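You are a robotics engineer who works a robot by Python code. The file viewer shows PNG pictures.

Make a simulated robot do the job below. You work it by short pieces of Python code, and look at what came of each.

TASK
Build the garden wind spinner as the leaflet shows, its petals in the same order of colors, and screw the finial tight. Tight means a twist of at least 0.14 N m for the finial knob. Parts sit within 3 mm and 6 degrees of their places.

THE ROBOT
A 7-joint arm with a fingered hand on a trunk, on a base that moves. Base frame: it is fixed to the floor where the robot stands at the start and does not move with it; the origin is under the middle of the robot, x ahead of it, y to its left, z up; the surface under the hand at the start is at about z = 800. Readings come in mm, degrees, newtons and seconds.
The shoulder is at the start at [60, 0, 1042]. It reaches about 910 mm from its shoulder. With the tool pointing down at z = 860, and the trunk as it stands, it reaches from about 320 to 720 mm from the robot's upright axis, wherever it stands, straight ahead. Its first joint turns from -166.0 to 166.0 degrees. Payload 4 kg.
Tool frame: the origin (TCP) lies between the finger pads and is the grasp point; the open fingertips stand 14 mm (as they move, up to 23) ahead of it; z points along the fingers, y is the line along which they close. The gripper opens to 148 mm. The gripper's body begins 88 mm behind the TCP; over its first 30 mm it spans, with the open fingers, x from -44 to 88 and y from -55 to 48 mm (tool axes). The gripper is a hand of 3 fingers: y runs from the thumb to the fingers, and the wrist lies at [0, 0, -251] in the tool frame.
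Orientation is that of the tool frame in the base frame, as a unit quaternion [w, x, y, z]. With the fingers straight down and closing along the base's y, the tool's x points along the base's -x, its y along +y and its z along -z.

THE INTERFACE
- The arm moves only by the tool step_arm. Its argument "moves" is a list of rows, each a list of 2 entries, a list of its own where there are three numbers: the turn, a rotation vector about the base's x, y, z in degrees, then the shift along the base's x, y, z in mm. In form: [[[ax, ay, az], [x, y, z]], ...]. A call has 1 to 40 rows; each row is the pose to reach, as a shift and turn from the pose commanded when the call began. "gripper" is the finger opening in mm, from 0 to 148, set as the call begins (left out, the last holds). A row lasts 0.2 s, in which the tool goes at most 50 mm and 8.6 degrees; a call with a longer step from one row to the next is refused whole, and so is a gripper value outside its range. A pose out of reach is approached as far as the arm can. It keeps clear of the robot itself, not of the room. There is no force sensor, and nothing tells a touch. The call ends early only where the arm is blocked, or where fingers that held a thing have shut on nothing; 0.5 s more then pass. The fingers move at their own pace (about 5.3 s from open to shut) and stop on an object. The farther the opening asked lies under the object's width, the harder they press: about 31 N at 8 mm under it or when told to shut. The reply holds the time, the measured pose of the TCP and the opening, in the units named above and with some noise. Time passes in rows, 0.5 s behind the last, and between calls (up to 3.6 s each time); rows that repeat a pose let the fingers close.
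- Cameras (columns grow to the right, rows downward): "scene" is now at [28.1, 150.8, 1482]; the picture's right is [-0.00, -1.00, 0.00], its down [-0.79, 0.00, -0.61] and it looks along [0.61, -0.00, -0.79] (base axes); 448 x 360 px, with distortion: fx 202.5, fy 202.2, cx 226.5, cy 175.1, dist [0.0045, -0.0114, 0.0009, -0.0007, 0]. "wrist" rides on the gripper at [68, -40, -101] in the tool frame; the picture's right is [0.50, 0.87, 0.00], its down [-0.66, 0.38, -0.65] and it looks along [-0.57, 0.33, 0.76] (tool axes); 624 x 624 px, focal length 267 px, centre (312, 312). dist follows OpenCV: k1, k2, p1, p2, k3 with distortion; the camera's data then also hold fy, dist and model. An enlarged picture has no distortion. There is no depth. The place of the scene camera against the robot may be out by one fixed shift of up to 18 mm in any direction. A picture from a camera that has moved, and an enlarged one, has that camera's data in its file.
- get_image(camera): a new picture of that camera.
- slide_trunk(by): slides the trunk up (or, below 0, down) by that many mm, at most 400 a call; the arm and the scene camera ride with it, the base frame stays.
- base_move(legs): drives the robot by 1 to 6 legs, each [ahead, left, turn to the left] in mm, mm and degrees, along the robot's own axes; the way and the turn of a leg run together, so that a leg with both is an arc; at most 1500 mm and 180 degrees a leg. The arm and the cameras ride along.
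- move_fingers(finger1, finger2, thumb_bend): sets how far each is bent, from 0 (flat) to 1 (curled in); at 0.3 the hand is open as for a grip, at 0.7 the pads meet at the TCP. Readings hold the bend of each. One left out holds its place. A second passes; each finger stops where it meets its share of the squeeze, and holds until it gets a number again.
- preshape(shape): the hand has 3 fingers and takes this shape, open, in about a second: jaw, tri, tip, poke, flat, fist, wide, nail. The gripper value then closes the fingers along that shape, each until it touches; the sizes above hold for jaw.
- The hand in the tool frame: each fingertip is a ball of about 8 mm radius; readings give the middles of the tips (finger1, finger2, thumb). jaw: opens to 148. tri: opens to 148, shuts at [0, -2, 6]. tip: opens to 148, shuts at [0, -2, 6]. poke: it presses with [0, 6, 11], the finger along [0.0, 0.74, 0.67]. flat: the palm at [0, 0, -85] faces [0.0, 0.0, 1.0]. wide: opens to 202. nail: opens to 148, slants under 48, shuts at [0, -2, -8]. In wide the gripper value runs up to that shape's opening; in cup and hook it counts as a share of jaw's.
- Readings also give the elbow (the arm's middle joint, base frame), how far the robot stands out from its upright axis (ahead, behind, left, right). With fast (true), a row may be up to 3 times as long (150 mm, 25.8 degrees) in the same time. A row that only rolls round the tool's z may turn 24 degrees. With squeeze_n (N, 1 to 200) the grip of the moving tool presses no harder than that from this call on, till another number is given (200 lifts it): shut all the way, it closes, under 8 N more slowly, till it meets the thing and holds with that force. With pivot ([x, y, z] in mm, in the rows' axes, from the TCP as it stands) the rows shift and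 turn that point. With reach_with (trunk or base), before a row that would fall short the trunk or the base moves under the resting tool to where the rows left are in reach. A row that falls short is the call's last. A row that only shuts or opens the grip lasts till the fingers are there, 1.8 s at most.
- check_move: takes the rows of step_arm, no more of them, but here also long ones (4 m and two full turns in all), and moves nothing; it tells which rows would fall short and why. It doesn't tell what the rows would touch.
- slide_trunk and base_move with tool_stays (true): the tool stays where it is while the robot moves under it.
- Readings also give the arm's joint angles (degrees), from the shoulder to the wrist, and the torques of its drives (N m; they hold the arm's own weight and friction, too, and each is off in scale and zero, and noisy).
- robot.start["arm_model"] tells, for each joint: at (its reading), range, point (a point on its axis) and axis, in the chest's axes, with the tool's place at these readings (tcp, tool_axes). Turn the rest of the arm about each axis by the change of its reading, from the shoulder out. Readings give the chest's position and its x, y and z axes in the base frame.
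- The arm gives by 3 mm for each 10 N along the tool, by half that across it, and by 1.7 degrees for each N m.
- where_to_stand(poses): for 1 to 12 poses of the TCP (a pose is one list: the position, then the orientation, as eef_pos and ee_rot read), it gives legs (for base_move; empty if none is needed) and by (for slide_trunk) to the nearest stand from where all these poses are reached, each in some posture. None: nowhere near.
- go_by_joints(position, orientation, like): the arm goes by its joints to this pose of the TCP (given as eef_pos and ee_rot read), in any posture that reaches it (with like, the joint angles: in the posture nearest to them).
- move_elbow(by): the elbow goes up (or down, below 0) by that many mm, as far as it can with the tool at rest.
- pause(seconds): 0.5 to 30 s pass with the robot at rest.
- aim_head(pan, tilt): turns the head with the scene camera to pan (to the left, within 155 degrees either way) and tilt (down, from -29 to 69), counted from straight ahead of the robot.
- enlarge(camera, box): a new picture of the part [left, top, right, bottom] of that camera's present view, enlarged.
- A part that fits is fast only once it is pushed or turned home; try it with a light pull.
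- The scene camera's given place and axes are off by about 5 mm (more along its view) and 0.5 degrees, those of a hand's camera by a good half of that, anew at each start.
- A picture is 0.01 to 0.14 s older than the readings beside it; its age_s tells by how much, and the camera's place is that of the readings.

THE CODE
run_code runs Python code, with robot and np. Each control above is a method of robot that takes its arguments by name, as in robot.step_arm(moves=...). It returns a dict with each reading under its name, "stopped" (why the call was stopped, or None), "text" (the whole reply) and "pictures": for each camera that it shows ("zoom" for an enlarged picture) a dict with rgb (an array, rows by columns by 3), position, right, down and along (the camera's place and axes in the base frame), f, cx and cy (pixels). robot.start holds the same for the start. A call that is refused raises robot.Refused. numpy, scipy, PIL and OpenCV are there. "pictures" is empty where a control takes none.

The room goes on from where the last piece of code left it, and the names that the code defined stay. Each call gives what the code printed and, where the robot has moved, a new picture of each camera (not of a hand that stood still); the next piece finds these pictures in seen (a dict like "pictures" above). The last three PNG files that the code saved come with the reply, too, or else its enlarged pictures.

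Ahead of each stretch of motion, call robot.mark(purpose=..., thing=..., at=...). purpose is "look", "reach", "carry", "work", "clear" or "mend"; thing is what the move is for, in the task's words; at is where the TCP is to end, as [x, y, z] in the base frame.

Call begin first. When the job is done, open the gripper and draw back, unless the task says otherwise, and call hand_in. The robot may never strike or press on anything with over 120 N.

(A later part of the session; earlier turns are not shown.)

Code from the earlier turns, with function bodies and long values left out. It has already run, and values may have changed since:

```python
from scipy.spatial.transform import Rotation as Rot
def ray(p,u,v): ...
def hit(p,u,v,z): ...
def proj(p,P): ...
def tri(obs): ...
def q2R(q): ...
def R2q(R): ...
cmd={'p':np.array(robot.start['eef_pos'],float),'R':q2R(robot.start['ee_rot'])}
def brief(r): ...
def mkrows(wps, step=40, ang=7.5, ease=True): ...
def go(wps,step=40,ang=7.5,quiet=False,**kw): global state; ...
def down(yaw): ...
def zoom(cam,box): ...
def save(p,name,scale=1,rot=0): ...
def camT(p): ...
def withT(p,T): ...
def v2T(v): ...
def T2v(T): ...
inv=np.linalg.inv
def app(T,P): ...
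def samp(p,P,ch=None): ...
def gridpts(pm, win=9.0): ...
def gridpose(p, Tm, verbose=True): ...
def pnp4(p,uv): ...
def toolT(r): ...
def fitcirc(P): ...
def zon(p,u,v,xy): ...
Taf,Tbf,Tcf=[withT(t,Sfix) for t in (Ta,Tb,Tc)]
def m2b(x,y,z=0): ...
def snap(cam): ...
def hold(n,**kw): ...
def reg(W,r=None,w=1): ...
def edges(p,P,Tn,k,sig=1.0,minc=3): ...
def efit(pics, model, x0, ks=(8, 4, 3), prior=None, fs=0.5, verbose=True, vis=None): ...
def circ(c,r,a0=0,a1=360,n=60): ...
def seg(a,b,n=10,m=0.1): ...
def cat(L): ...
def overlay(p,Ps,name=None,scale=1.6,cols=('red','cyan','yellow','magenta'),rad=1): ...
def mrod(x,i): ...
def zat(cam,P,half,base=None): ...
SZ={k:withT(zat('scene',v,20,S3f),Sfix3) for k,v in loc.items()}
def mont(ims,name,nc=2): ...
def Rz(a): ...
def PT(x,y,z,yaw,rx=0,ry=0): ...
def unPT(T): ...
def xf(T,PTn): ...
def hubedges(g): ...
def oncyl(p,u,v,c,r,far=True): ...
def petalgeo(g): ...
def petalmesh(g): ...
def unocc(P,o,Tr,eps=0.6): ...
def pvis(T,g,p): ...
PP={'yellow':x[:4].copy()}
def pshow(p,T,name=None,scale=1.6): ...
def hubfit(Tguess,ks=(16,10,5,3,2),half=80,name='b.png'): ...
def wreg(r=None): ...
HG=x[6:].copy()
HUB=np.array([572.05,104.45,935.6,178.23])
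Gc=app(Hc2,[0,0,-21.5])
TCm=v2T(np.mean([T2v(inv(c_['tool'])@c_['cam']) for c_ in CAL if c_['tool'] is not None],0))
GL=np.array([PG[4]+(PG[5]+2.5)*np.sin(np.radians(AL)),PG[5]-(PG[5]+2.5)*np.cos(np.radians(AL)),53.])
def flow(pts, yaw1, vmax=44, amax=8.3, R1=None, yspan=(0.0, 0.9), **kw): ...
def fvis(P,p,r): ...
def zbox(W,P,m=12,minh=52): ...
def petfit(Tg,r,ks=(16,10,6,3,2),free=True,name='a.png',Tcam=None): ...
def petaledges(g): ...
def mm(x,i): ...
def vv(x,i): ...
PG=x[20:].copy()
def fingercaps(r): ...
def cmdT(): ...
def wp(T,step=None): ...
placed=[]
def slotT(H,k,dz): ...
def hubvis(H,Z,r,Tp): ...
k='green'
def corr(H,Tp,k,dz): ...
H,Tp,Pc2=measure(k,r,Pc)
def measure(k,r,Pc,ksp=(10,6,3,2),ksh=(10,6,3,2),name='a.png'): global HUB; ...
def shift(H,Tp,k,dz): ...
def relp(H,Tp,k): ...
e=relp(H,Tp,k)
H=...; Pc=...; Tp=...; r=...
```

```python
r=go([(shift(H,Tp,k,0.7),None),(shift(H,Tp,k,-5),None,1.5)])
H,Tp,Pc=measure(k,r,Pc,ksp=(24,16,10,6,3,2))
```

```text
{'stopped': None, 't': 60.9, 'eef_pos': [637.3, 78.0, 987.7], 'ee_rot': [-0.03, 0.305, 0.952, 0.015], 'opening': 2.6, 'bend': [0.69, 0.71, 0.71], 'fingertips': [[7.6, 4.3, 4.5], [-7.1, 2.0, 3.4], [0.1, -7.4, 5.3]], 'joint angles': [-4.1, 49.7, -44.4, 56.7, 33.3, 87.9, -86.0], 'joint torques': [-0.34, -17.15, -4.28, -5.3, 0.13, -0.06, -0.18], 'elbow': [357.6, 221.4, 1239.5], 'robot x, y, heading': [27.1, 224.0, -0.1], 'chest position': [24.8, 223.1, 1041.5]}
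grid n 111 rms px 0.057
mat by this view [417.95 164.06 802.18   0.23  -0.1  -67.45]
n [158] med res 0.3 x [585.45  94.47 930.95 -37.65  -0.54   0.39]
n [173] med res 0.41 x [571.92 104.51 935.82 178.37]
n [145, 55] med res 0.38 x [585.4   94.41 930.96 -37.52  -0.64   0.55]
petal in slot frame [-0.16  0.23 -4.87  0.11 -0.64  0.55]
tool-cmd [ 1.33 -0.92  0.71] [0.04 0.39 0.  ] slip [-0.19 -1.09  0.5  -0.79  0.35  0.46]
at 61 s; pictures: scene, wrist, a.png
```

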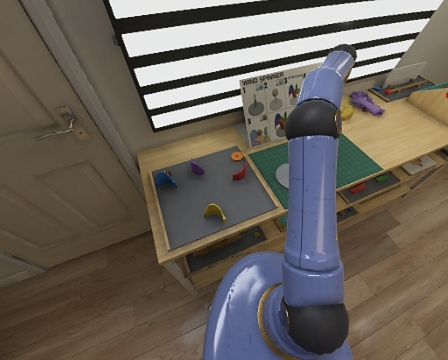

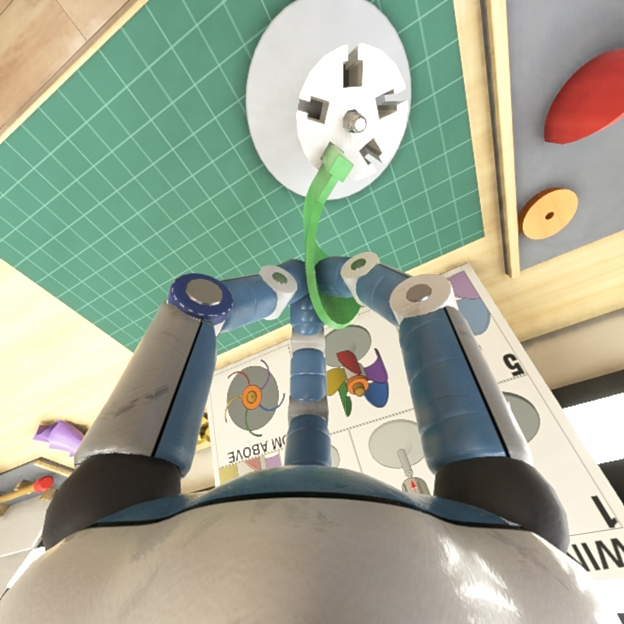

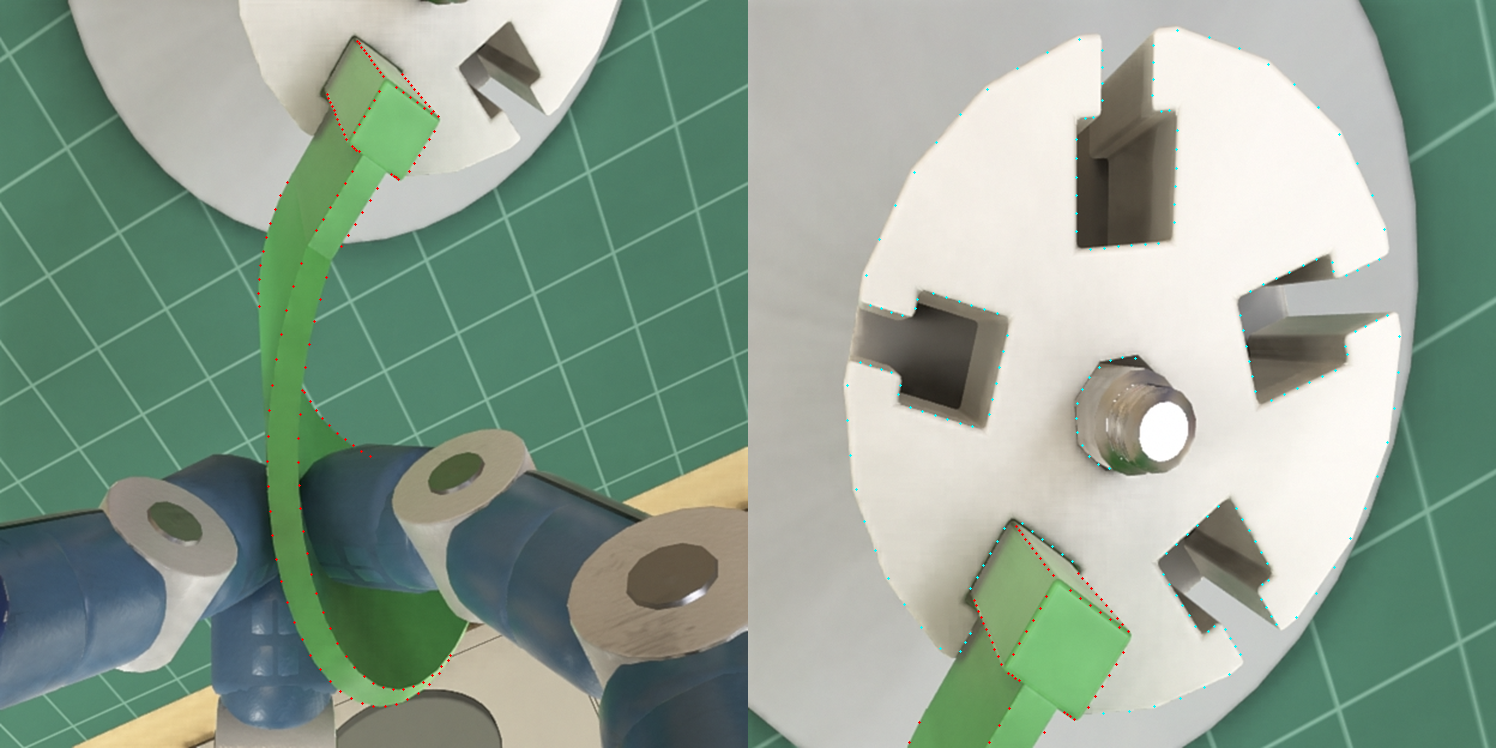

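```python
def shiftG(H,Tp,k,dz): return cmd['p']+app(slotT(H,k,dz),GL)-app(Tp,GL)
r=go([(shiftG(H,Tp,k,-10),None,5),(shiftG(H,Tp,k,-34),None,6),(shiftG(H,Tp,k,-39),None,2.5)])
H,Tp,Pc=measure(k,r,Pc,ksp=(24,16,10,6,3,2),ksh=(16,10,6,3,2))
```

```text
{'stopped': None, 't': 62.6, 'eef_pos': [634.4, 77.0, 954.6], 'ee_rot': [-0.03, 0.305, 0.952, 0.015], 'opening': 2.6, 'bend': [0.69, 0.71, 0.71], 'fingertips': [[7.6, 4.3, 4.5], [-7.1, 2.0, 3.4], [0.1, -7.4, 5.3]], 'joint angles': [-5.7, 51.2, -45.6, 61.2, 35.2, 83.5, -88.0], 'joint torques': [-0.16, -17.02, -4.78, -5.0, 0.06, -0.1, -0.14], 'elbow': [364.2, 227.5, 1232.1], 'robot x, y, heading': [27.1, 224.0, -0.1], 'chest position': [24.8, 223.1, 1041.7]}
grid n 101 rms px 0.057
mat by this view [419.23 164.51 801.77   0.25  -0.12 -67.55]
n [113] med res 0.17 x [585.35  94.49 897.41 -38.1    0.37   0.02]
n [175] med res 0.3 x [571.87 104.48 935.79 178.04]
n [114, 31] med res 0.2 x [585.05  94.74 897.84 -38.42   0.47  -0.07]
petal in slot frame [ -0.62   0.43 -37.95  -0.46   0.47  -0.07]
tool-cmd [ 1.23 -1.16  1.13] [0.07 0.38 0.02] slip [-0.22  1.2  -0.06  1.1  -0.63 -0.92]
at 63 s; pictures: scene, wrist, a.png
```

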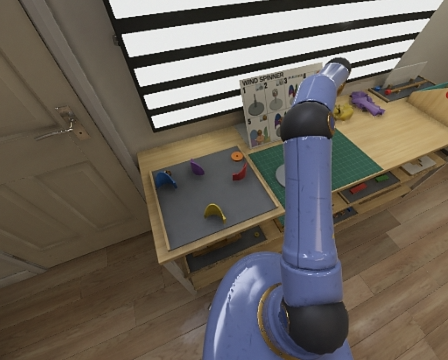

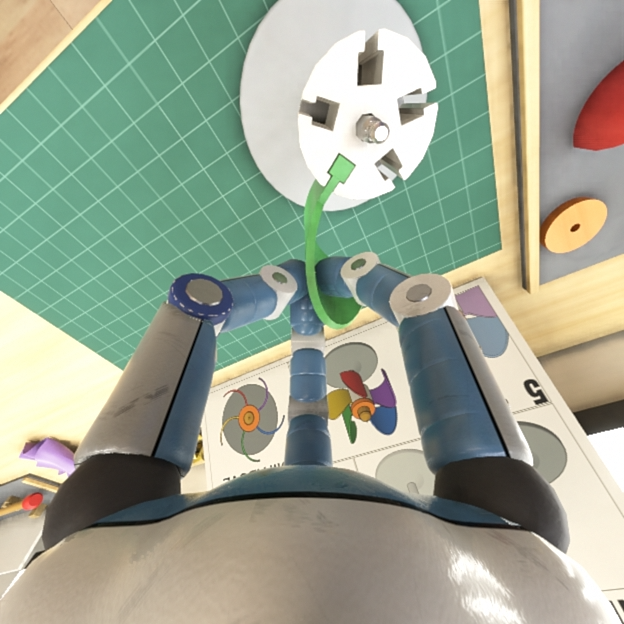

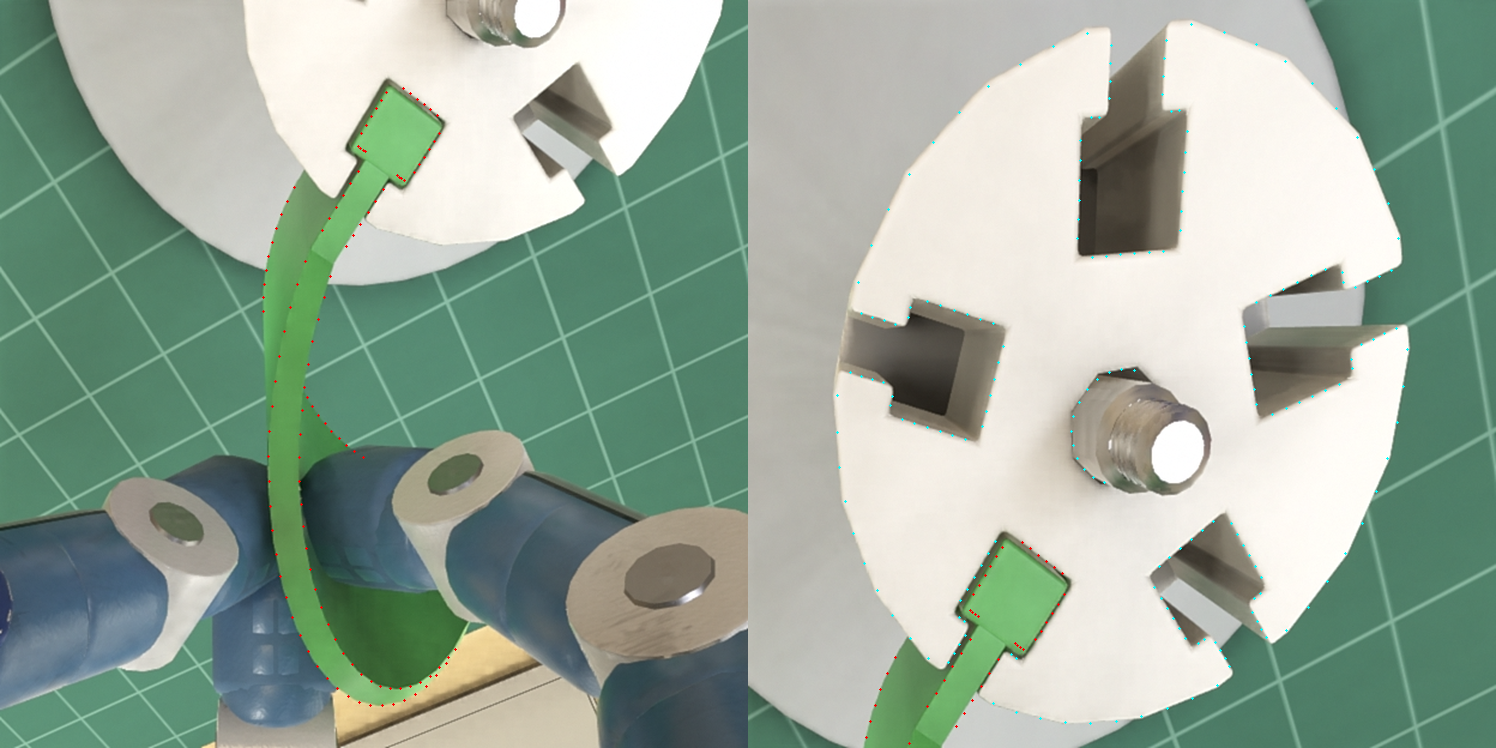

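```python
r=go([(cmd['p']+[0,0,-1.3],None)],quiet=True)
robot.mark(purpose='clear',thing='green petal',at=(cmd['p']+[0,0,55]).tolist())
r=go([(cmd['p'],None)],gripper=34)
H,Tp,Pc=measure(k,r,Pc,ksp=(24,16,10,6,3,2),ksh=(16,10,6,3,2))
```

```text
{'stopped': None, 't': 64.4, 'eef_pos': [633.3, 76.9, 953.4], 'ee_rot': [-0.03, 0.305, 0.952, 0.015], 'opening': 34.8, 'bend': [0.61, 0.61, 0.6], 'fingertips': [[20.8, 12.1, 6.1], [-21.4, 12.2, 5.8], [-0.3, -25.4, 7.1]], 'joint angles': [-5.7, 51.3, -45.5, 61.5, 35.3, 83.2, -88.1], 'joint torques': [-0.24, -17.11, -4.64, -5.33, 0.09, -0.04, -0.14], 'elbow': [365.8, 230.4, 1235.6], 'robot x, y, heading': [27.1, 224.0, -0.1], 'chest position': [24.7, 223.1, 1041.7]}
grid n 89 rms px 0.057
mat by this view [418.24 164.05 802.17   0.16  -0.12 -67.55]
n [131] med res 0.16 x [584.74  93.91 896.31 -37.89  -1.56   2.27]
n [198] med res 0.35 x [572.56 104.21 936.08 177.86]
n [87, 5] med res 0.13 x [584.68  93.95 896.39 -37.94  -1.52   2.23]
petal in slot frame [ -1.13  -0.58 -39.69   0.2   -1.52   2.23]
tool-cmd [ 1.31 -1.2   0.16] [ 0.04  0.37 -0.  ] slip [ 0.1  -0.87  0.84 -2.    2.32  0.5 ]
at 64 s; pictures: scene, wrist, a.png
```

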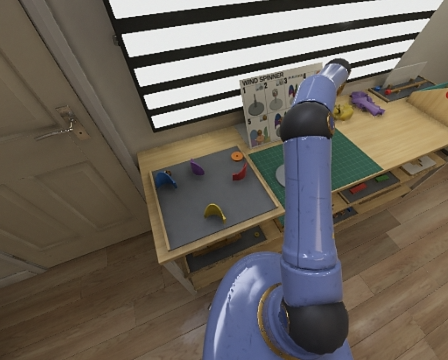

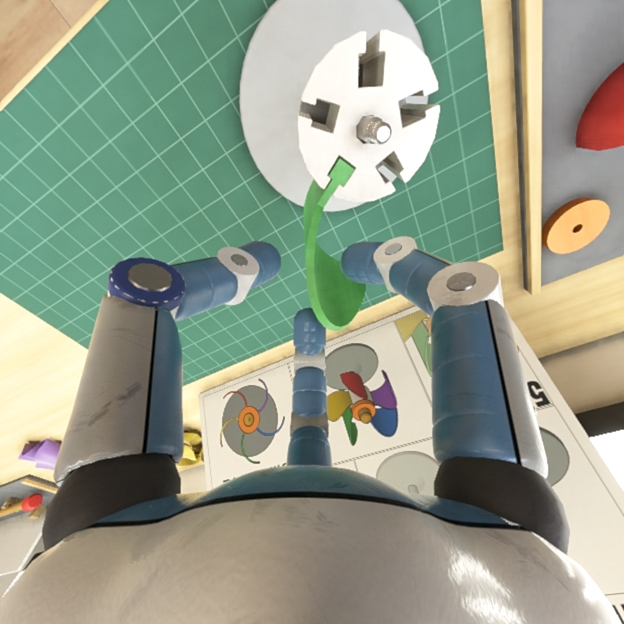

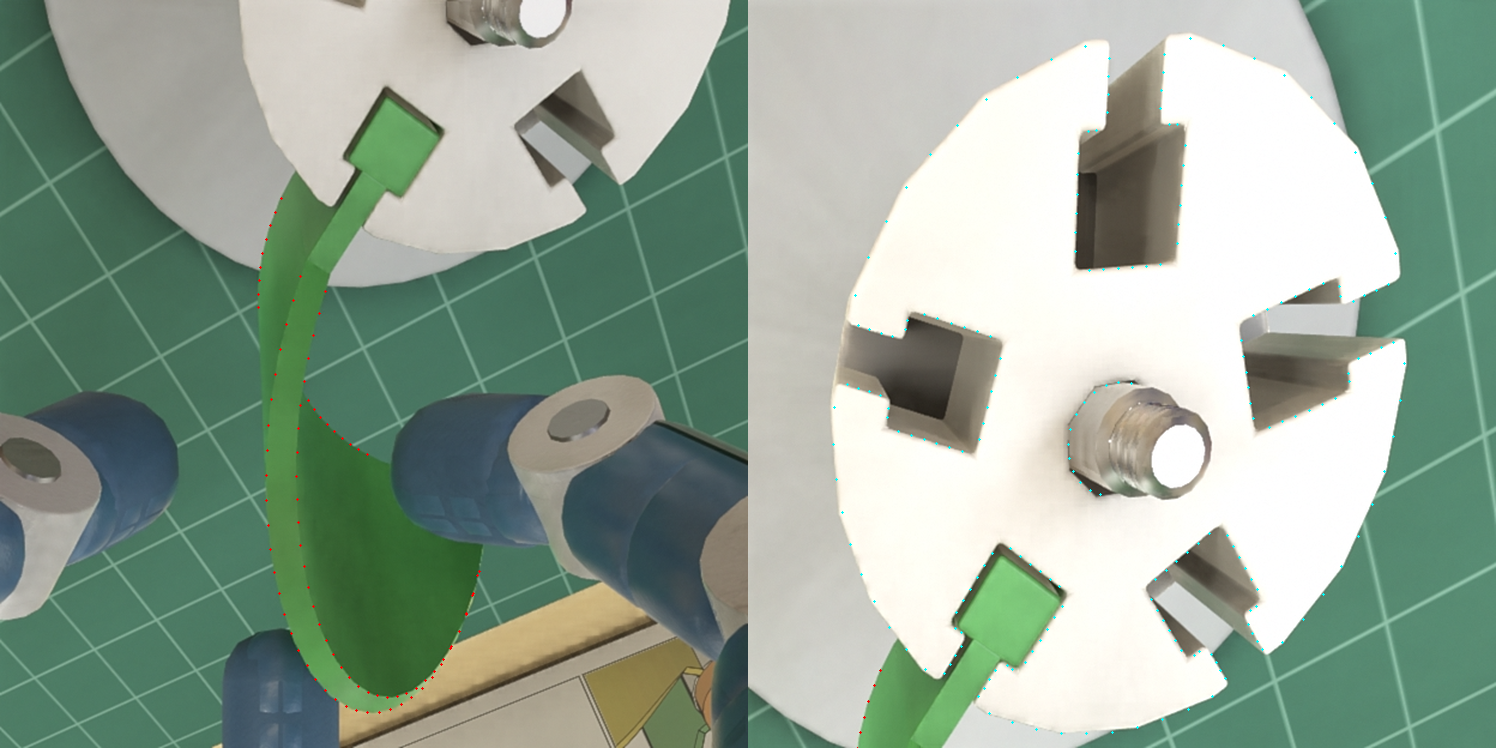

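```python
placed.append('green')
def approach(k,yaw,via):
    G=app(PT(*PP[k]),GL)+[0,0,6]
    robot.mark(purpose='reach',thing=k+' petal',at=G.tolist())
    r=flow([cmd['p']+[0,0,45],cmd['p']+[0,0,85]]+via+[G+[0,0,100],G+[0,0,42]],yaw,yspan=(0.2,0.92),gripper=34)
    Tp,Z=petfit(PT(*PP[k]),r,ks=(24,16,10,6,3,2),name='a.png')
    d=app(Tp,GL)-app(camT(Z),Gc);print('to go',d)
    return r,Tp,d
def grab(k,r,Tp,d):
    r=go([(cmd['p']+[d[0],d[1],-15],None,16),(cmd['p']+d,None,13)],quiet=True)
    Tp,Z=petfit(Tp,r,ks=(12,8,5,3,2),name=None)
    d=app(Tp,GL)-app(camT(Z),Gc);print('to go',d);d[2]=0
    assert np.linalg.norm(d)<4
    r=go([(cmd['p']+d,None)]*7,gripper=0,squeeze_n=15)
    Tp2,Z=petfit(Tp,r,ks=(24,16,10,6,3,2),name=None);Pc=inv(camT(Z))@Tp2
    robot.mark(purpose='carry',thing=k+' petal',at=(slotT(PT(*HUB),k,-39.5)@inv(Pc)@inv(TCm))[:3,3].tolist())
    r=go([(cmd['p']+[0,0,8],None,4),(cmd['p']+[0,0,40],None,16)])
    Tp3,Z=petfit(camT(snap('wrist'))@Pc,r,ks=(24,16,10,6,3,2),name='b.png');print('slip',T2v(inv(Pc)@inv(camT(Z))@Tp3))
    return r,inv(camT(Z))@Tp3
k='blue'
r,Tp,d=approach(k,41,[[590,300,1030]])
```

```text
{'stopped': None, 't': 68.3, 'eef_pos': [545.6, 629.7, 907.7], 'ee_rot': [-0.003, -0.352, 0.936, 0.0], 'opening': 34.9, 'bend': [0.61, 0.61, 0.6], 'fingertips': [[21.9, 12.8, 6.4], [-21.4, 12.2, 5.8], [-0.3, -25.4, 7.1]], 'joint angles': [-52.6, 56.0, -27.3, 52.2, 23.1, 76.3, -100.3], 'joint torques': [-0.65, -18.9, -3.58, -5.92, 0.04, -0.16, -0.18], 'elbow': [277.4, 451.5, 1203.2], 'robot x, y, heading': [27.1, 224.0, -0.1], 'chest position': [24.6, 223.3, 1041.2]}
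n [173] med res 0.2 x [517.68 581.54 807.97  41.05   0.21  -0.11]
to go [ -1.18  -0.47 -40.19]
at 68 s; pictures: scene, wrist, a.png
```

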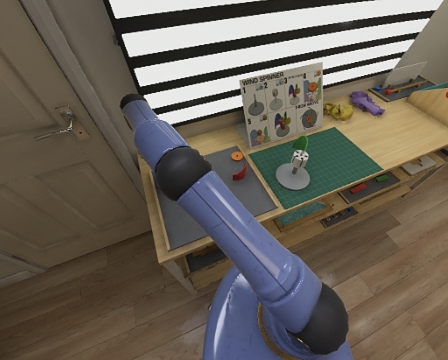

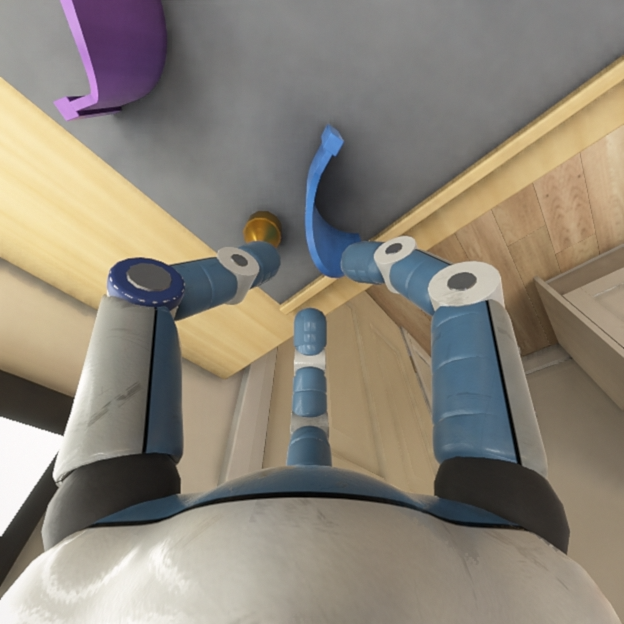

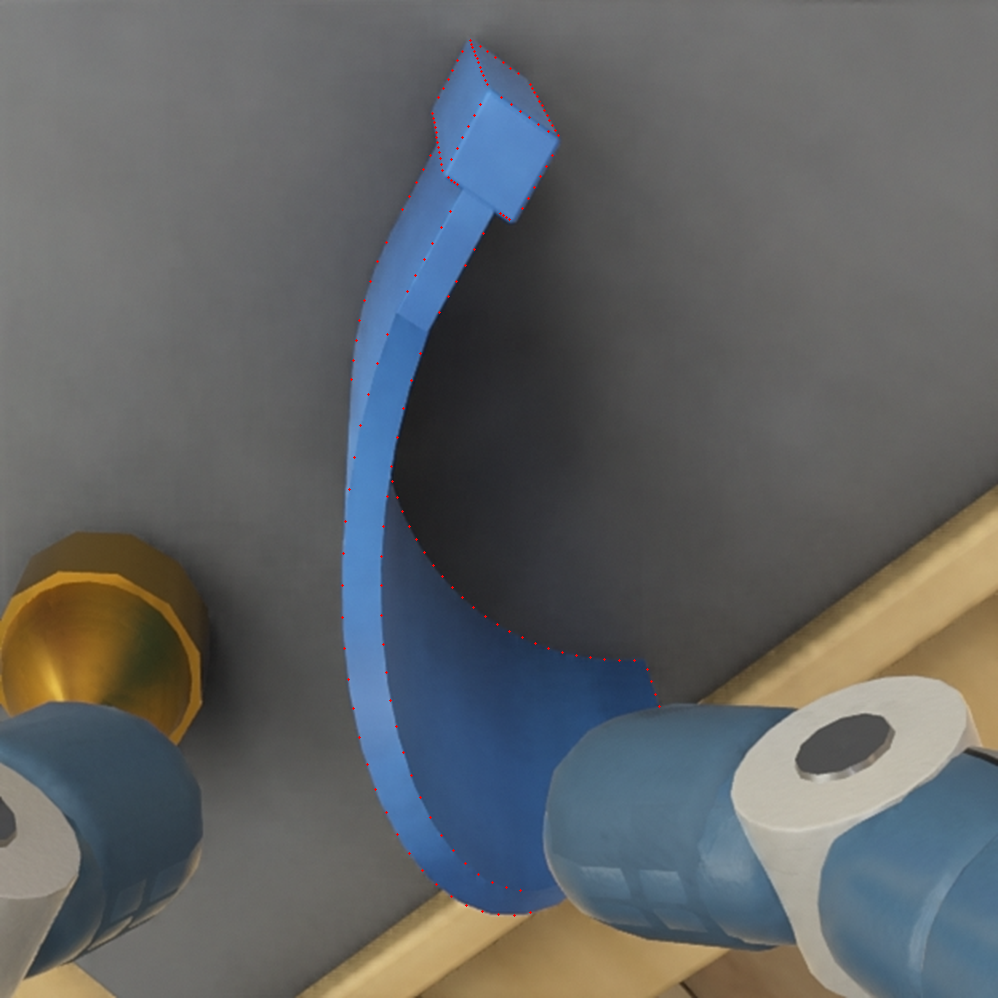

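```python
FT,res=tri([(SZ['finial'],202,126),(Tbf,301/2.2,331/2.2)]);print('finial tip',FT,res)
assert FT[2]<849
r,Pc=grab(k,r,Tp,d)
```

```text
finial tip [580.51 621.96 843.35] [0.03970925019041175, 0.03970925019059616]
n [173] med res 0.17 x [519.38 581.82 808.56  41.22   0.29  -0.18]
to go [ 0.77 -0.17 -1.78]
{'stopped': None, 't': 72.3, 'eef_pos': [544.1, 628.9, 869.3], 'ee_rot': [-0.002, -0.352, 0.936, 0.0], 'opening': 5.0, 'bend': [0.69, 0.71, 0.69], 'fingertips': [[8.6, 4.5, 4.6], [-6.2, 2.2, 5.2], [-1.0, -7.7, 4.7]], 'joint angles': [-52.8, 57.6, -26.1, 55.9, 23.2, 71.0, -100.8], 'joint torques': [-0.4, -19.06, -3.46, -6.02, 0.07, -0.1, -0.16], 'elbow': [279.2, 454.2, 1195.0], 'robot x, y, heading': [27.1, 224.0, -0.1], 'chest position': [24.7, 223.3, 1041.2]}
n [169] med res 0.22 x [520.56 581.41 808.75  42.07  -1.74  -2.42]
{'stopped': None, 't': 73.5, 'eef_pos': [544.3, 629.0, 910.1], 'ee_rot': [-0.002, -0.352, 0.936, 0.0], 'opening': 5.0, 'bend': [0.69, 0.71, 0.69], 'fingertips': [[8.8, 4.9, 5.8], [-6.1, 2.8, 4.6], [0.5, -7.1, 4.1]], 'joint angles': [-52.2, 55.3, -26.1, 52.7, 21.9, 76.0, -99.8], 'joint torques': [0.03, -18.38, -3.15, -6.22, 0.08, -0.01, -0.11], 'elbow': [277.1, 447.4, 1205.3], 'robot x, y, heading': [27.1, 224.0, -0.1], 'chest position': [24.7, 223.3, 1041.2]}
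n [171] med res 0.23 x [522.42 579.09 849.05  43.08  -2.01  -2.32]
slip [ 0.15 -0.85  0.08 -0.17  0.08  1.02]
at 74 s; pictures: scene, wrist, b.png
```

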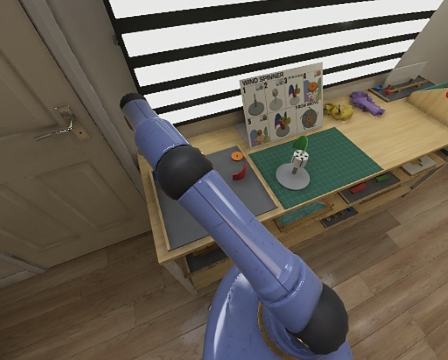

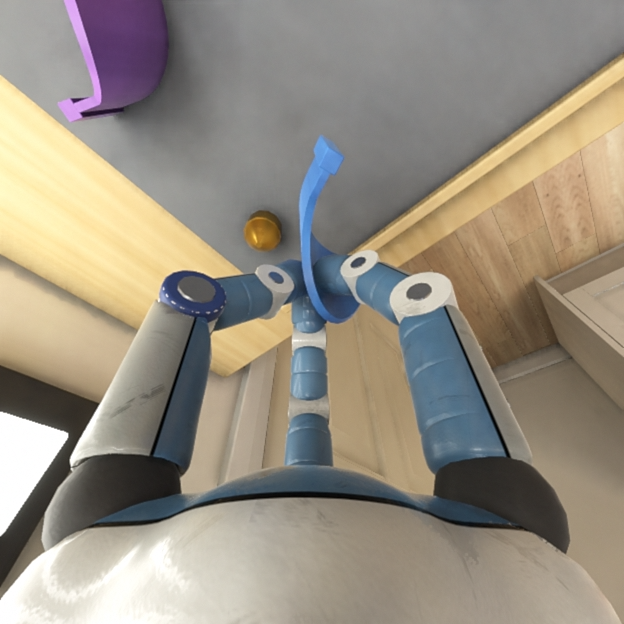

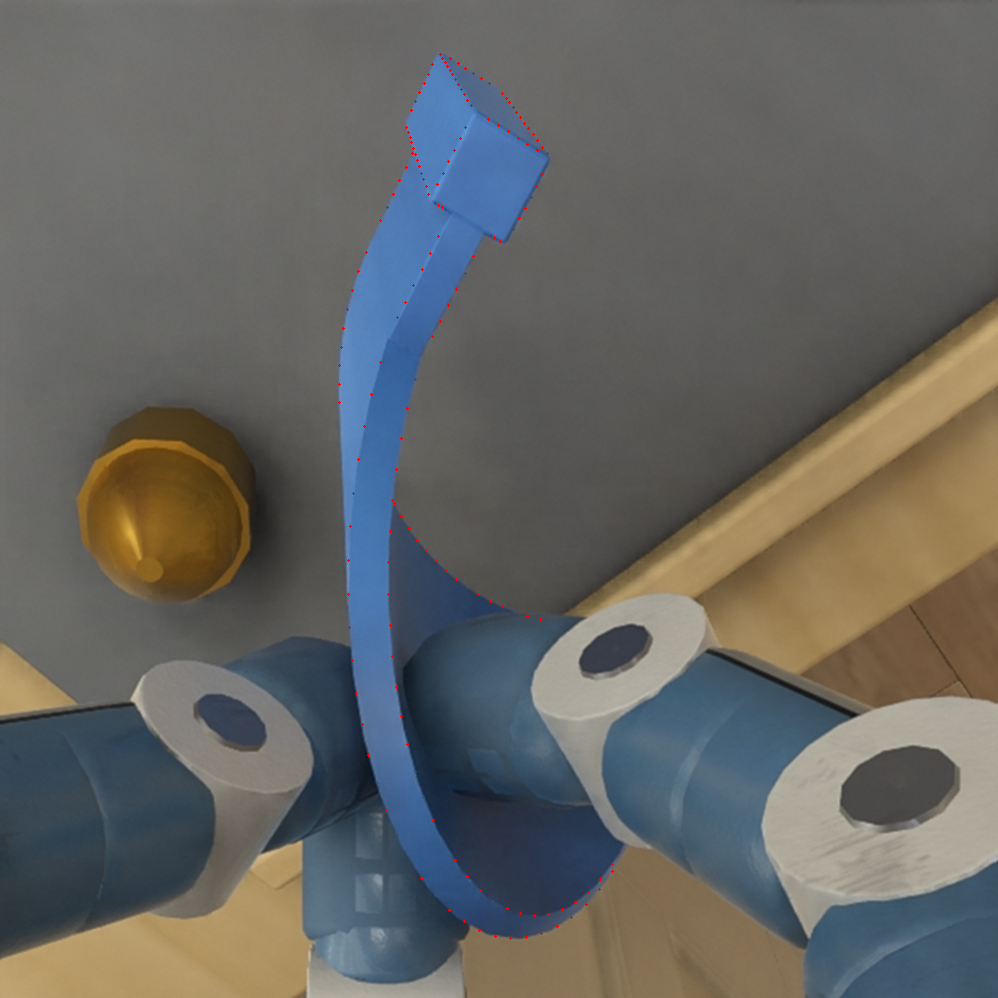

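```python
Zfin=zoom('wrist',[210,180,314,284])
HUB=np.r_[HUB[:4],0,0]
def measure(k,r,Pc,ksp=(24,16,10,6,3,2),ksh=(16,10,6,3,2),name='a.png'):
    global HUB
    import io,contextlib
    buf=io.StringIO()
    with contextlib.redirect_stdout(buf):
        Wf=wreg(r);Tc=camT(Wf)
        Tp,Z=petfit(Tc@Pc,r,ks=ksp,name=None,Tcam=Tc)
        H=PT(*HUB);E=petaledges(PG);Zh=withT(zbox(Wf,np.r_[app(H,hubedges(HG)[0]),app(Tp,[[6,0,39]])],m=6),Tc)
        x=efit([Zh],lambda x,i:xf(PT(*x),hubedges(HG)),HUB,ks=ksh,vis=lambda x,i:hubvis(PT(*x),Zh,r,Tp),prior=lambda x:np.array([(x[2]-935.7)*3,x[4]*.3,x[5]*.3]))
        qh=np.median(abs(efit.last.fun));HUB=x.copy();H=PT(*x)
        def v(x,i):
            P=app(PT(*x),E[0]);Ph=app(inv(H),P)
            return pvis(PT(*x),PG,Z)&fvis(P,Z,r)&~((Ph[:,2]<0)&(np.hypot(Ph[:,0],Ph[:,1])<34))&~((Ph[:,2]<3)&(E[0][:,2]>30))
        x=efit([Z,Zh],lambda x,i:xf(PT(*x),E),unPT(Tp),ks=(5,3,2),vis=v);Tp=PT(*x);qp=np.median(abs(efit.last.fun))
    Pv=app(Tp,E[0])[v(x,0)];Hv=app(H,hubedges(HG)[0])[hubvis(H,Zh,r,Tp)]
    if name: mont([overlay(Z,[Pv],None,1.2),overlay(Zh,[Pv,Hv],None,1.2)],name)
    rel=inv(slotT(H,k,0))@Tp;print('>> in slot frame',unPT(rel),'hub',HUB,'res',round(qh,2),round(qp,2))
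    Tt=Tc@inv(TCm);print('   tool-cmd',Tt[:3,3]-cmd['p'],np.degrees((Rot.from_matrix(Tt[:3,:3])*cmd['R'].inv()).as_rotvec()),'slip',T2v(inv(Pc)@inv(Tc)@Tp),'t',r['t'])
    measure.Z=Z;measure.Zh=Zh;measure.ok=qh<0.6 and qp<0.6
    return H,Tp,inv(Tc)@Tp
def carry(k,Pc,yaw,via):
    Tt=slotT(PT(*HUB),k,10)@inv(Pc)@inv(TCm);p=Tt[:3,3]
    r=flow([cmd['p']+[0,0,70]]+via+[p+[0,0,45],p+[0,0,15],p],yaw,R1=Rot.from_matrix(Tt[:3,:3]),vmax=40,yspan=(0.05,0.82))
    return (r,)+measure(k,r,Pc,name='b.png')
r,H,Tp,Pc=carry(k,Pc,33,[[600,280,1040]])
if measure.ok:
    r=go([wp(corr(H,Tp,k,6),4),wp(corr(H,Tp,k,2.5),1.5)],quiet=True)
    H,Tp,Pc=measure(k,r,Pc)
```

```text
{'stopped': None, 't': 77.2, 'eef_pos': [619.5, 158.0, 1006.2], 'ee_rot': [-0.026, -0.278, 0.96, 0.009], 'opening': 5.3, 'bend': [0.69, 0.71, 0.68], 'fingertips': [[8.7, 3.4, 5.3], [-5.5, 3.2, 5.2], [-0.6, -8.2, 4.1]], 'joint angles': [-12.4, 40.3, -35.8, 66.4, 21.7, 82.9, -142.3], 'joint torques': [-0.72, -16.13, -3.93, -5.7, -0.05, -0.15, -0.09], 'elbow': [323.1, 257.6, 1281.6], 'robot x, y, heading': [27.1, 224.0, -0.1], 'chest position': [24.7, 223.2, 1041.4]}
>> in slot frame [ 0.31 -1.54 11.01  3.14 -2.35  0.96] hub [572.55 104.24 936.21 177.92  -0.94  -0.52] res 0.33 0.29
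   tool-cmd [-1.16  1.8   0.19] [-0.51 -0.06  0.31] slip [ 0.39 -3.1   0.59 -0.86  0.49  2.9 ] t 77.2
>> in slot frame [-0.98  0.39  2.51 -0.59  0.01 -0.82] hub [572.51 104.29 935.88 177.97  -0.79  -1.5 ] res 0.35 0.31
   tool-cmd [-1.38  1.04 -0.05] [-0.39  0.09  0.15] slip [-0.14  0.62 -0.22  0.28  0.01 -0.39] t 78.7
at 79 s; pictures: scene, wrist, b.png, a.png
```

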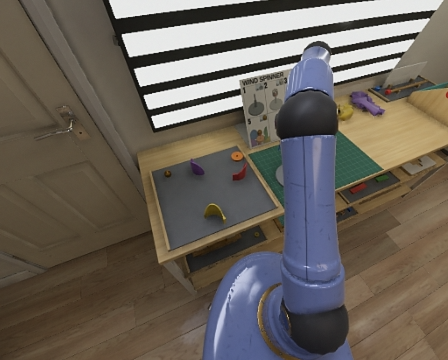

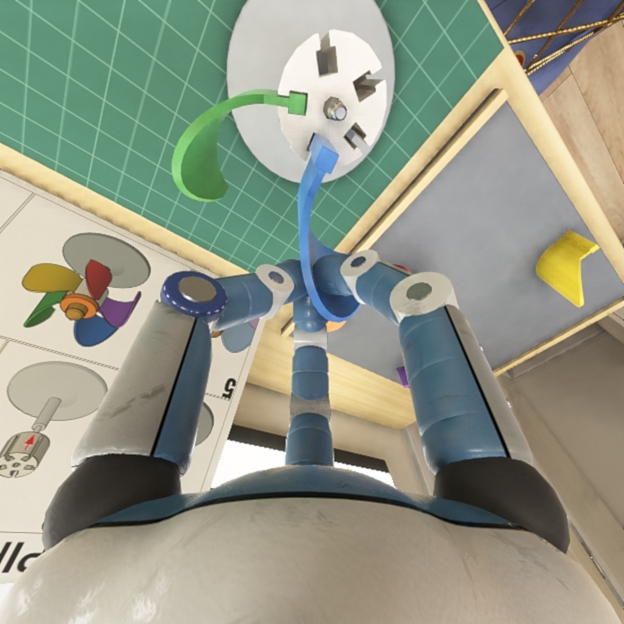

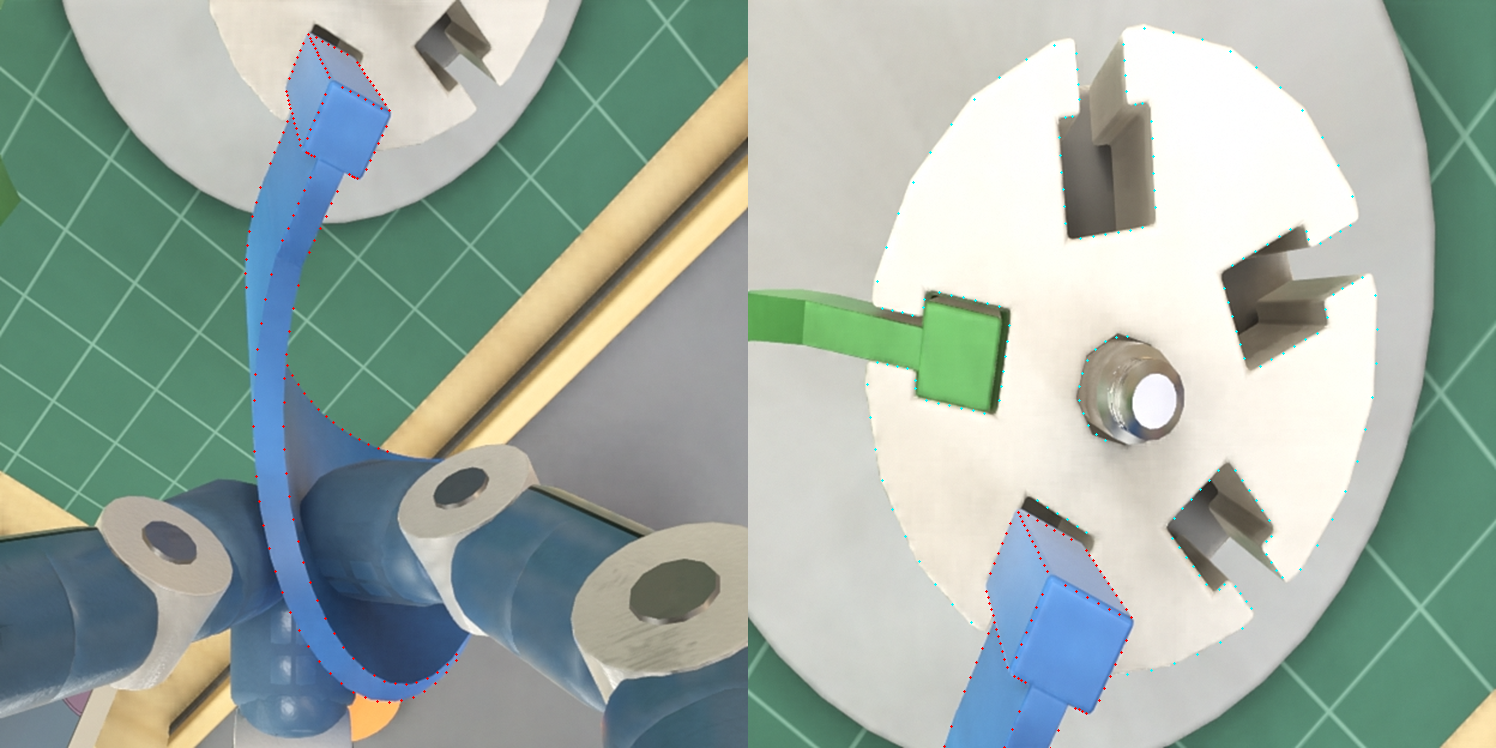

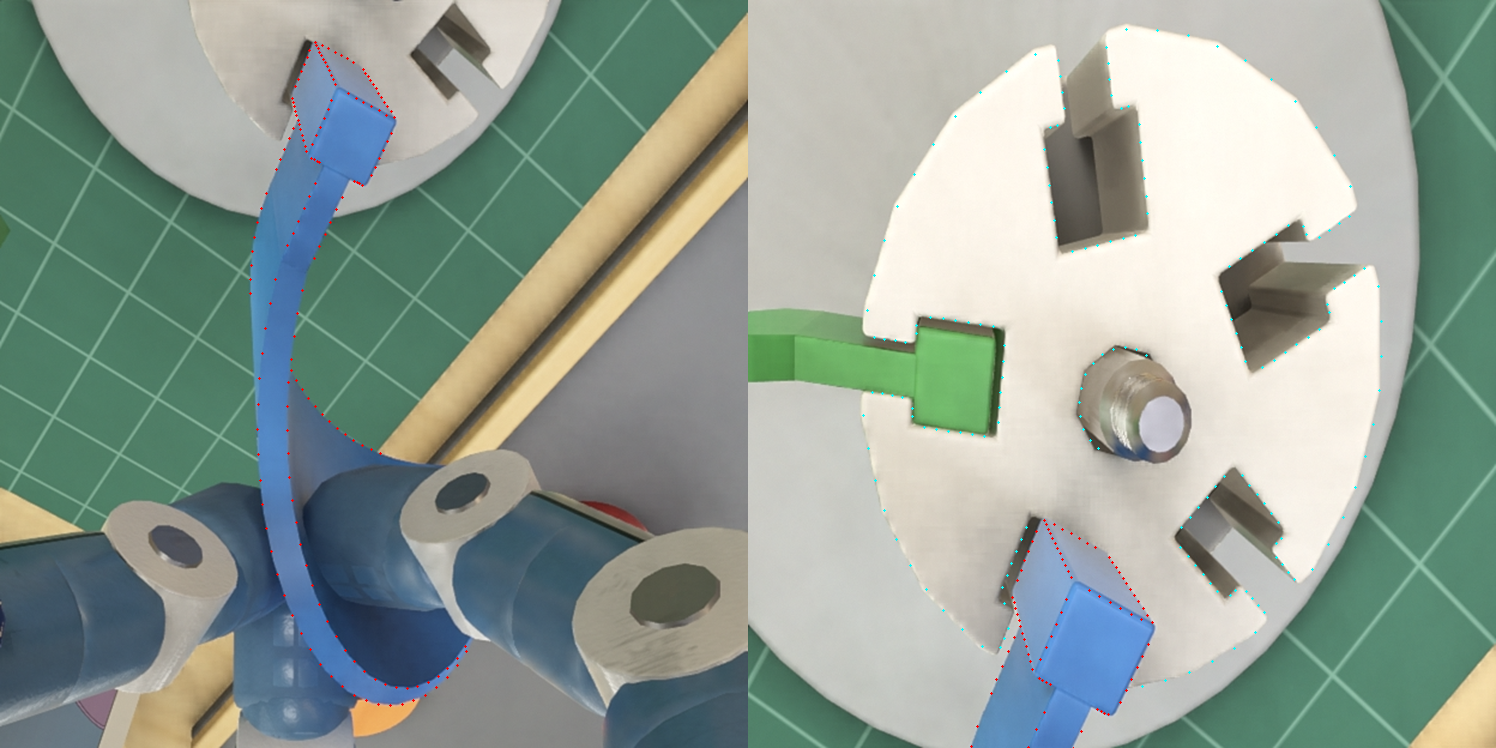

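```python
def enter(k,r,H,Tp,Pc):
    for it in range(3):
        e=relp(H,Tp,k)
        if not measure.ok: print('fit not ok');return r,H,Tp,Pc
        if abs(e[0])<0.65 and abs(e[1])<0.55 and abs(e[3])<1.6:
            r=go([(shift(H,Tp,k,max(0.6,min(e[2],1.0))),None),(shift(H,Tp,k,-4.5),None,1.5)],quiet=True)
            return (r,)+measure(k,r,Pc)
        big=abs(e[3])>1.2 or max(abs(e[4:]))>1.6
        r=go([wp(corr(H,Tp,k,1.8)) if big else (shift(H,Tp,k,1.3),None)],quiet=True)
        H,Tp,Pc=measure(k,r,Pc,name='b.png')
    return r,H,Tp,Pc
r,H,Tp,Pc=enter(k,r,H,Tp,Pc);brief(r)
```

```text
>> in slot frame [-0.08  0.3   2.19 -1.03 -0.03 -0.45] hub [572.51 104.27 935.9  177.95  -0.89  -1.38] res 0.36 0.26
   tool-cmd [-1.11  0.99  0.64] [-0.38  0.1   0.14] slip [-0.27  0.42  0.26 -0.05  0.21 -0.44] t 79.4
>> in slot frame [ 0.27  0.08 -4.87 -0.77  0.36  0.15] hub [572.55 104.27 936.05 177.59  -0.88  -0.8 ] res 0.37 0.22
   tool-cmd [-0.63  1.02  0.52] [-0.37  0.13  0.14] slip [-0.07  0.15  0.02  0.03  0.11 -0.1 ] t 80.9
{'stopped': None, 't': 80.9, 'eef_pos': [623.4, 154.3, 991.7], 'ee_rot': [-0.025, -0.25, 0.967, 0.032], 'opening': 3.9, 'bend': [0.69, 0.71, 0.69], 'fingertips': [[9.3, 4.8, 5.4], [-5.5, 3.4, 5.8], [-0.6, -8.2, 4.1]], 'joint angles': [-9.8, 42.3, -34.6, 65.4, 24.3, 83.4, -140.8], 'joint torques': [-0.38, -16.34, -3.71, -5.88, 0.09, -0.04, -0.13], 'elbow': [330.8, 247.2, 1270.5], 'robot x, y, heading': [27.1, 224.0, -0.1], 'chest position': [24.8, 223.2, 1041.4]}
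at 81 s; pictures: scene, wrist, b.png, a.png
```

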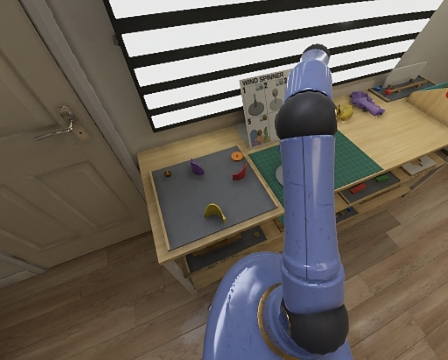

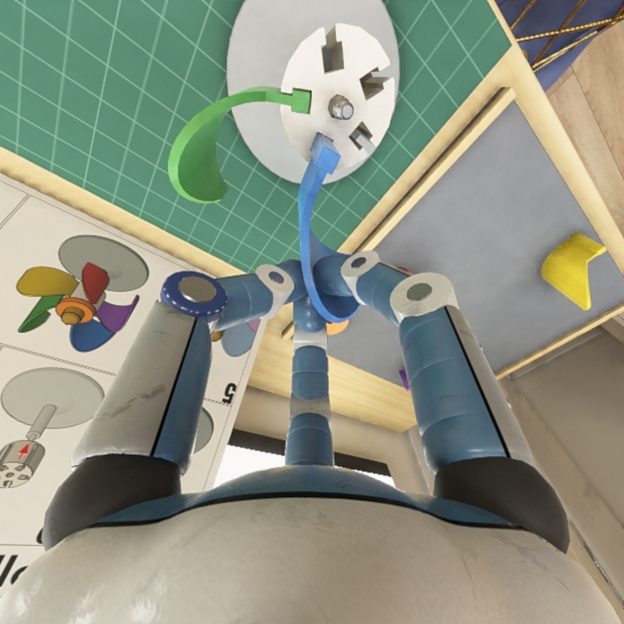

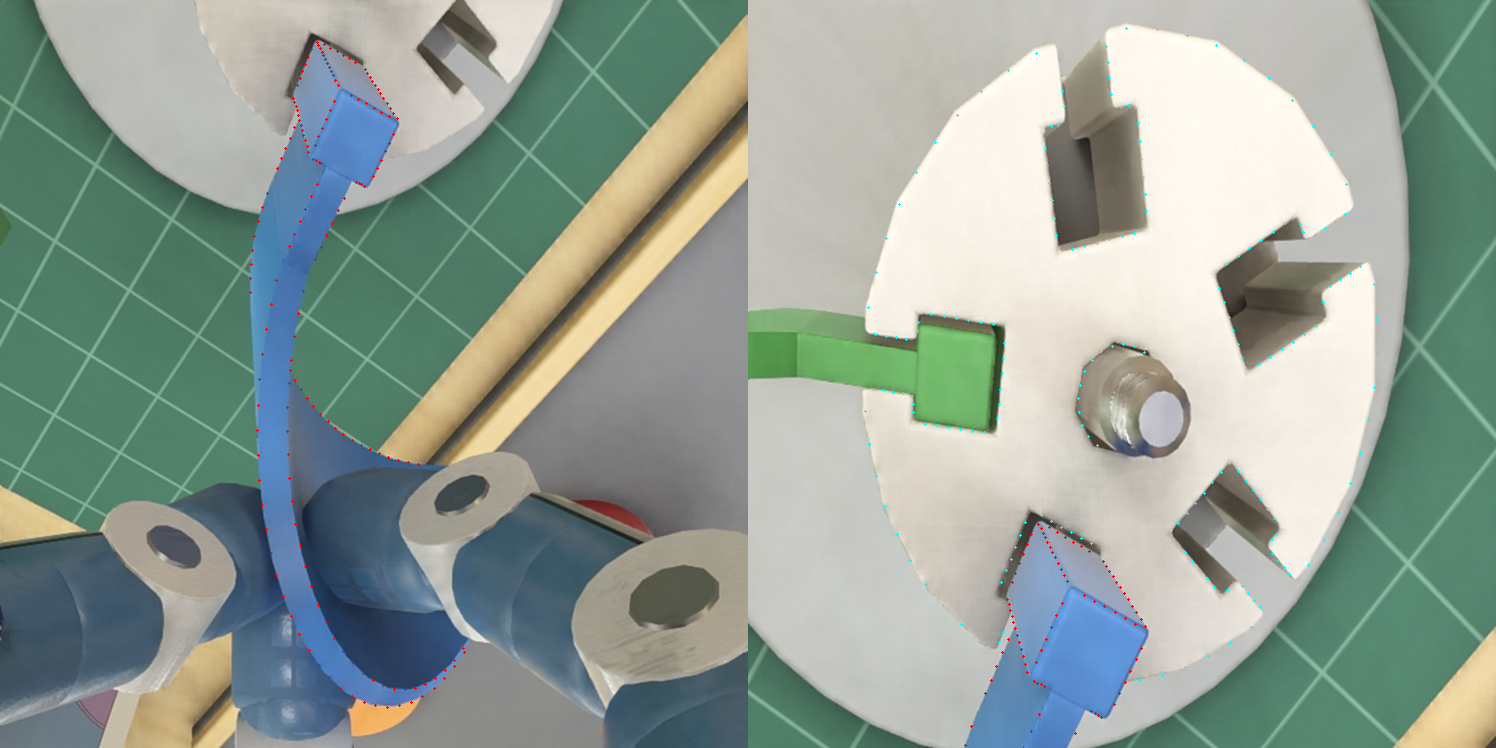

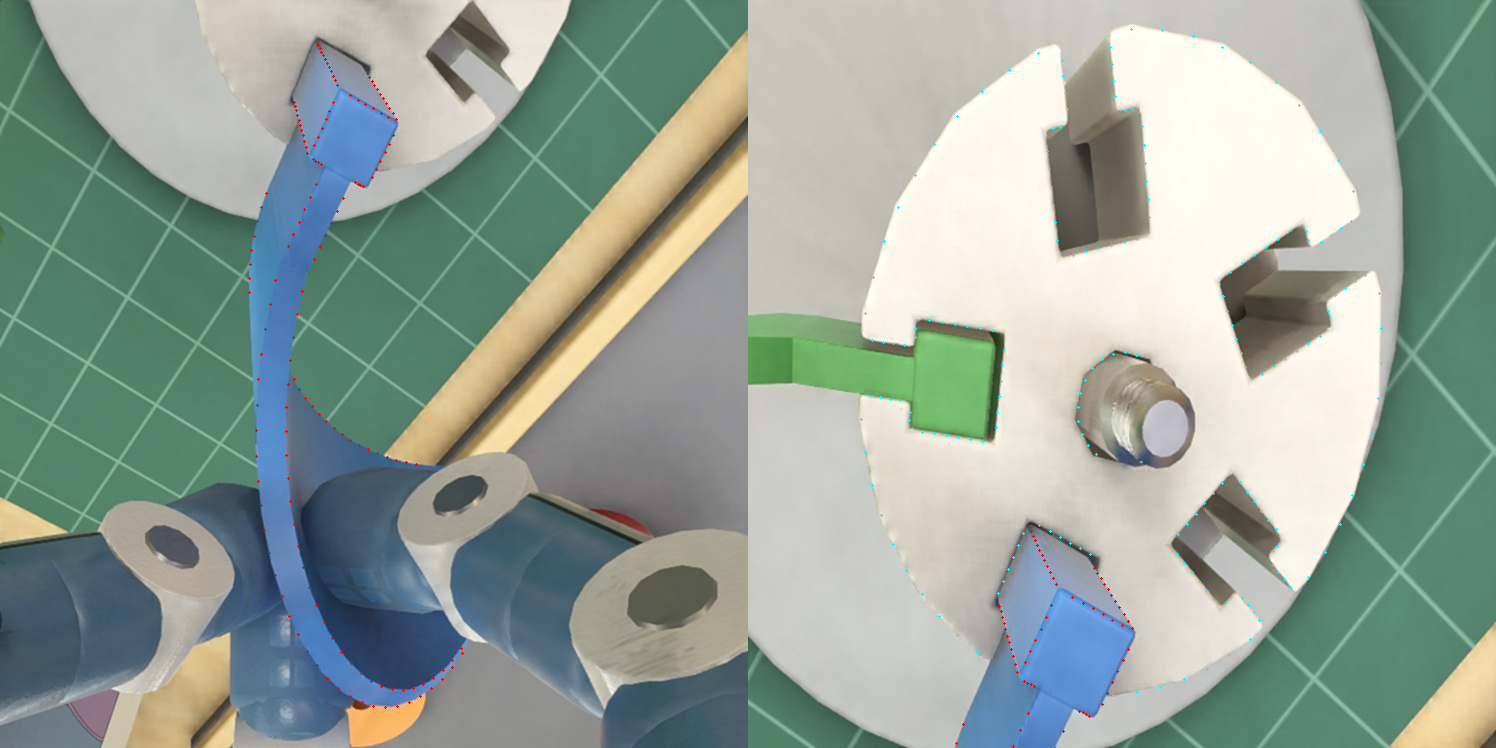

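```python
def home(k,r,H,Tp,Pc):
    r=go([(shiftG(H,Tp,k,-10),None,5),(shiftG(H,Tp,k,-34),None,6),(shiftG(H,Tp,k,-39.4),None,2.7)],quiet=True)
    H,Tp,Pc=measure(k,r,Pc,name='b.png');e=relp(H,Tp,k)
    if e[2]<-37 and measure.ok:
        robot.mark(purpose='clear',thing=k+' petal',at=(cmd['p']+[0,0,55]).tolist())
        r=go([(cmd['p'],None)],gripper=34)
        H,Tp,Pc=measure(k,r,Pc);placed.append(k)
    return r,H,Tp,Pc
r,H,Tp,Pc=home(k,r,H,Tp,Pc)
```

```text
>> in slot frame [ -0.22   0.32 -39.     0.52   1.08   0.09] hub [571.91 103.95 935.83 177.    -0.42  -0.04] res 0.36 0.16
   tool-cmd [-1.21 -0.31  1.37] [-0.24  0.06  0.19] slip [ 0.74 -0.57 -0.46 -0.16 -0.28  0.66] t 83.0
{'stopped': None, 't': 84.3, 'eef_pos': [620.8, 152.0, 957.0], 'ee_rot': [-0.026, -0.25, 0.967, 0.033], 'opening': 33.7, 'bend': [0.61, 0.61, 0.61], 'fingertips': [[22.0, 11.7, 5.6], [-21.2, 13.5, 7.1], [0.0, -24.5, 6.5]], 'joint angles': [-11.2, 43.5, -35.7, 70.1, 26.0, 78.4, -142.6], 'joint torques': [-0.23, -16.11, -4.0, -5.76, 0.08, -0.07, -0.16], 'elbow': [334.9, 255.7, 1264.3], 'robot x, y, heading': [27.1, 224.0, -0.1], 'chest position': [24.7, 223.1, 1041.5]}
>> in slot frame [ -0.49  -0.44 -39.26   0.18  -1.24   1.33] hub [572.64 104.29 935.95 177.28   0.19  -0.93] res 0.31 0.13
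   tool-cmd [-1.32 -0.63  1.41] [-0.3   0.09  0.14] slip [ 0.12 -0.6  -0.55 -2.26  2.26 -0.03] t 84.3
at 84 s; pictures: scene, wrist, b.png, a.png
```

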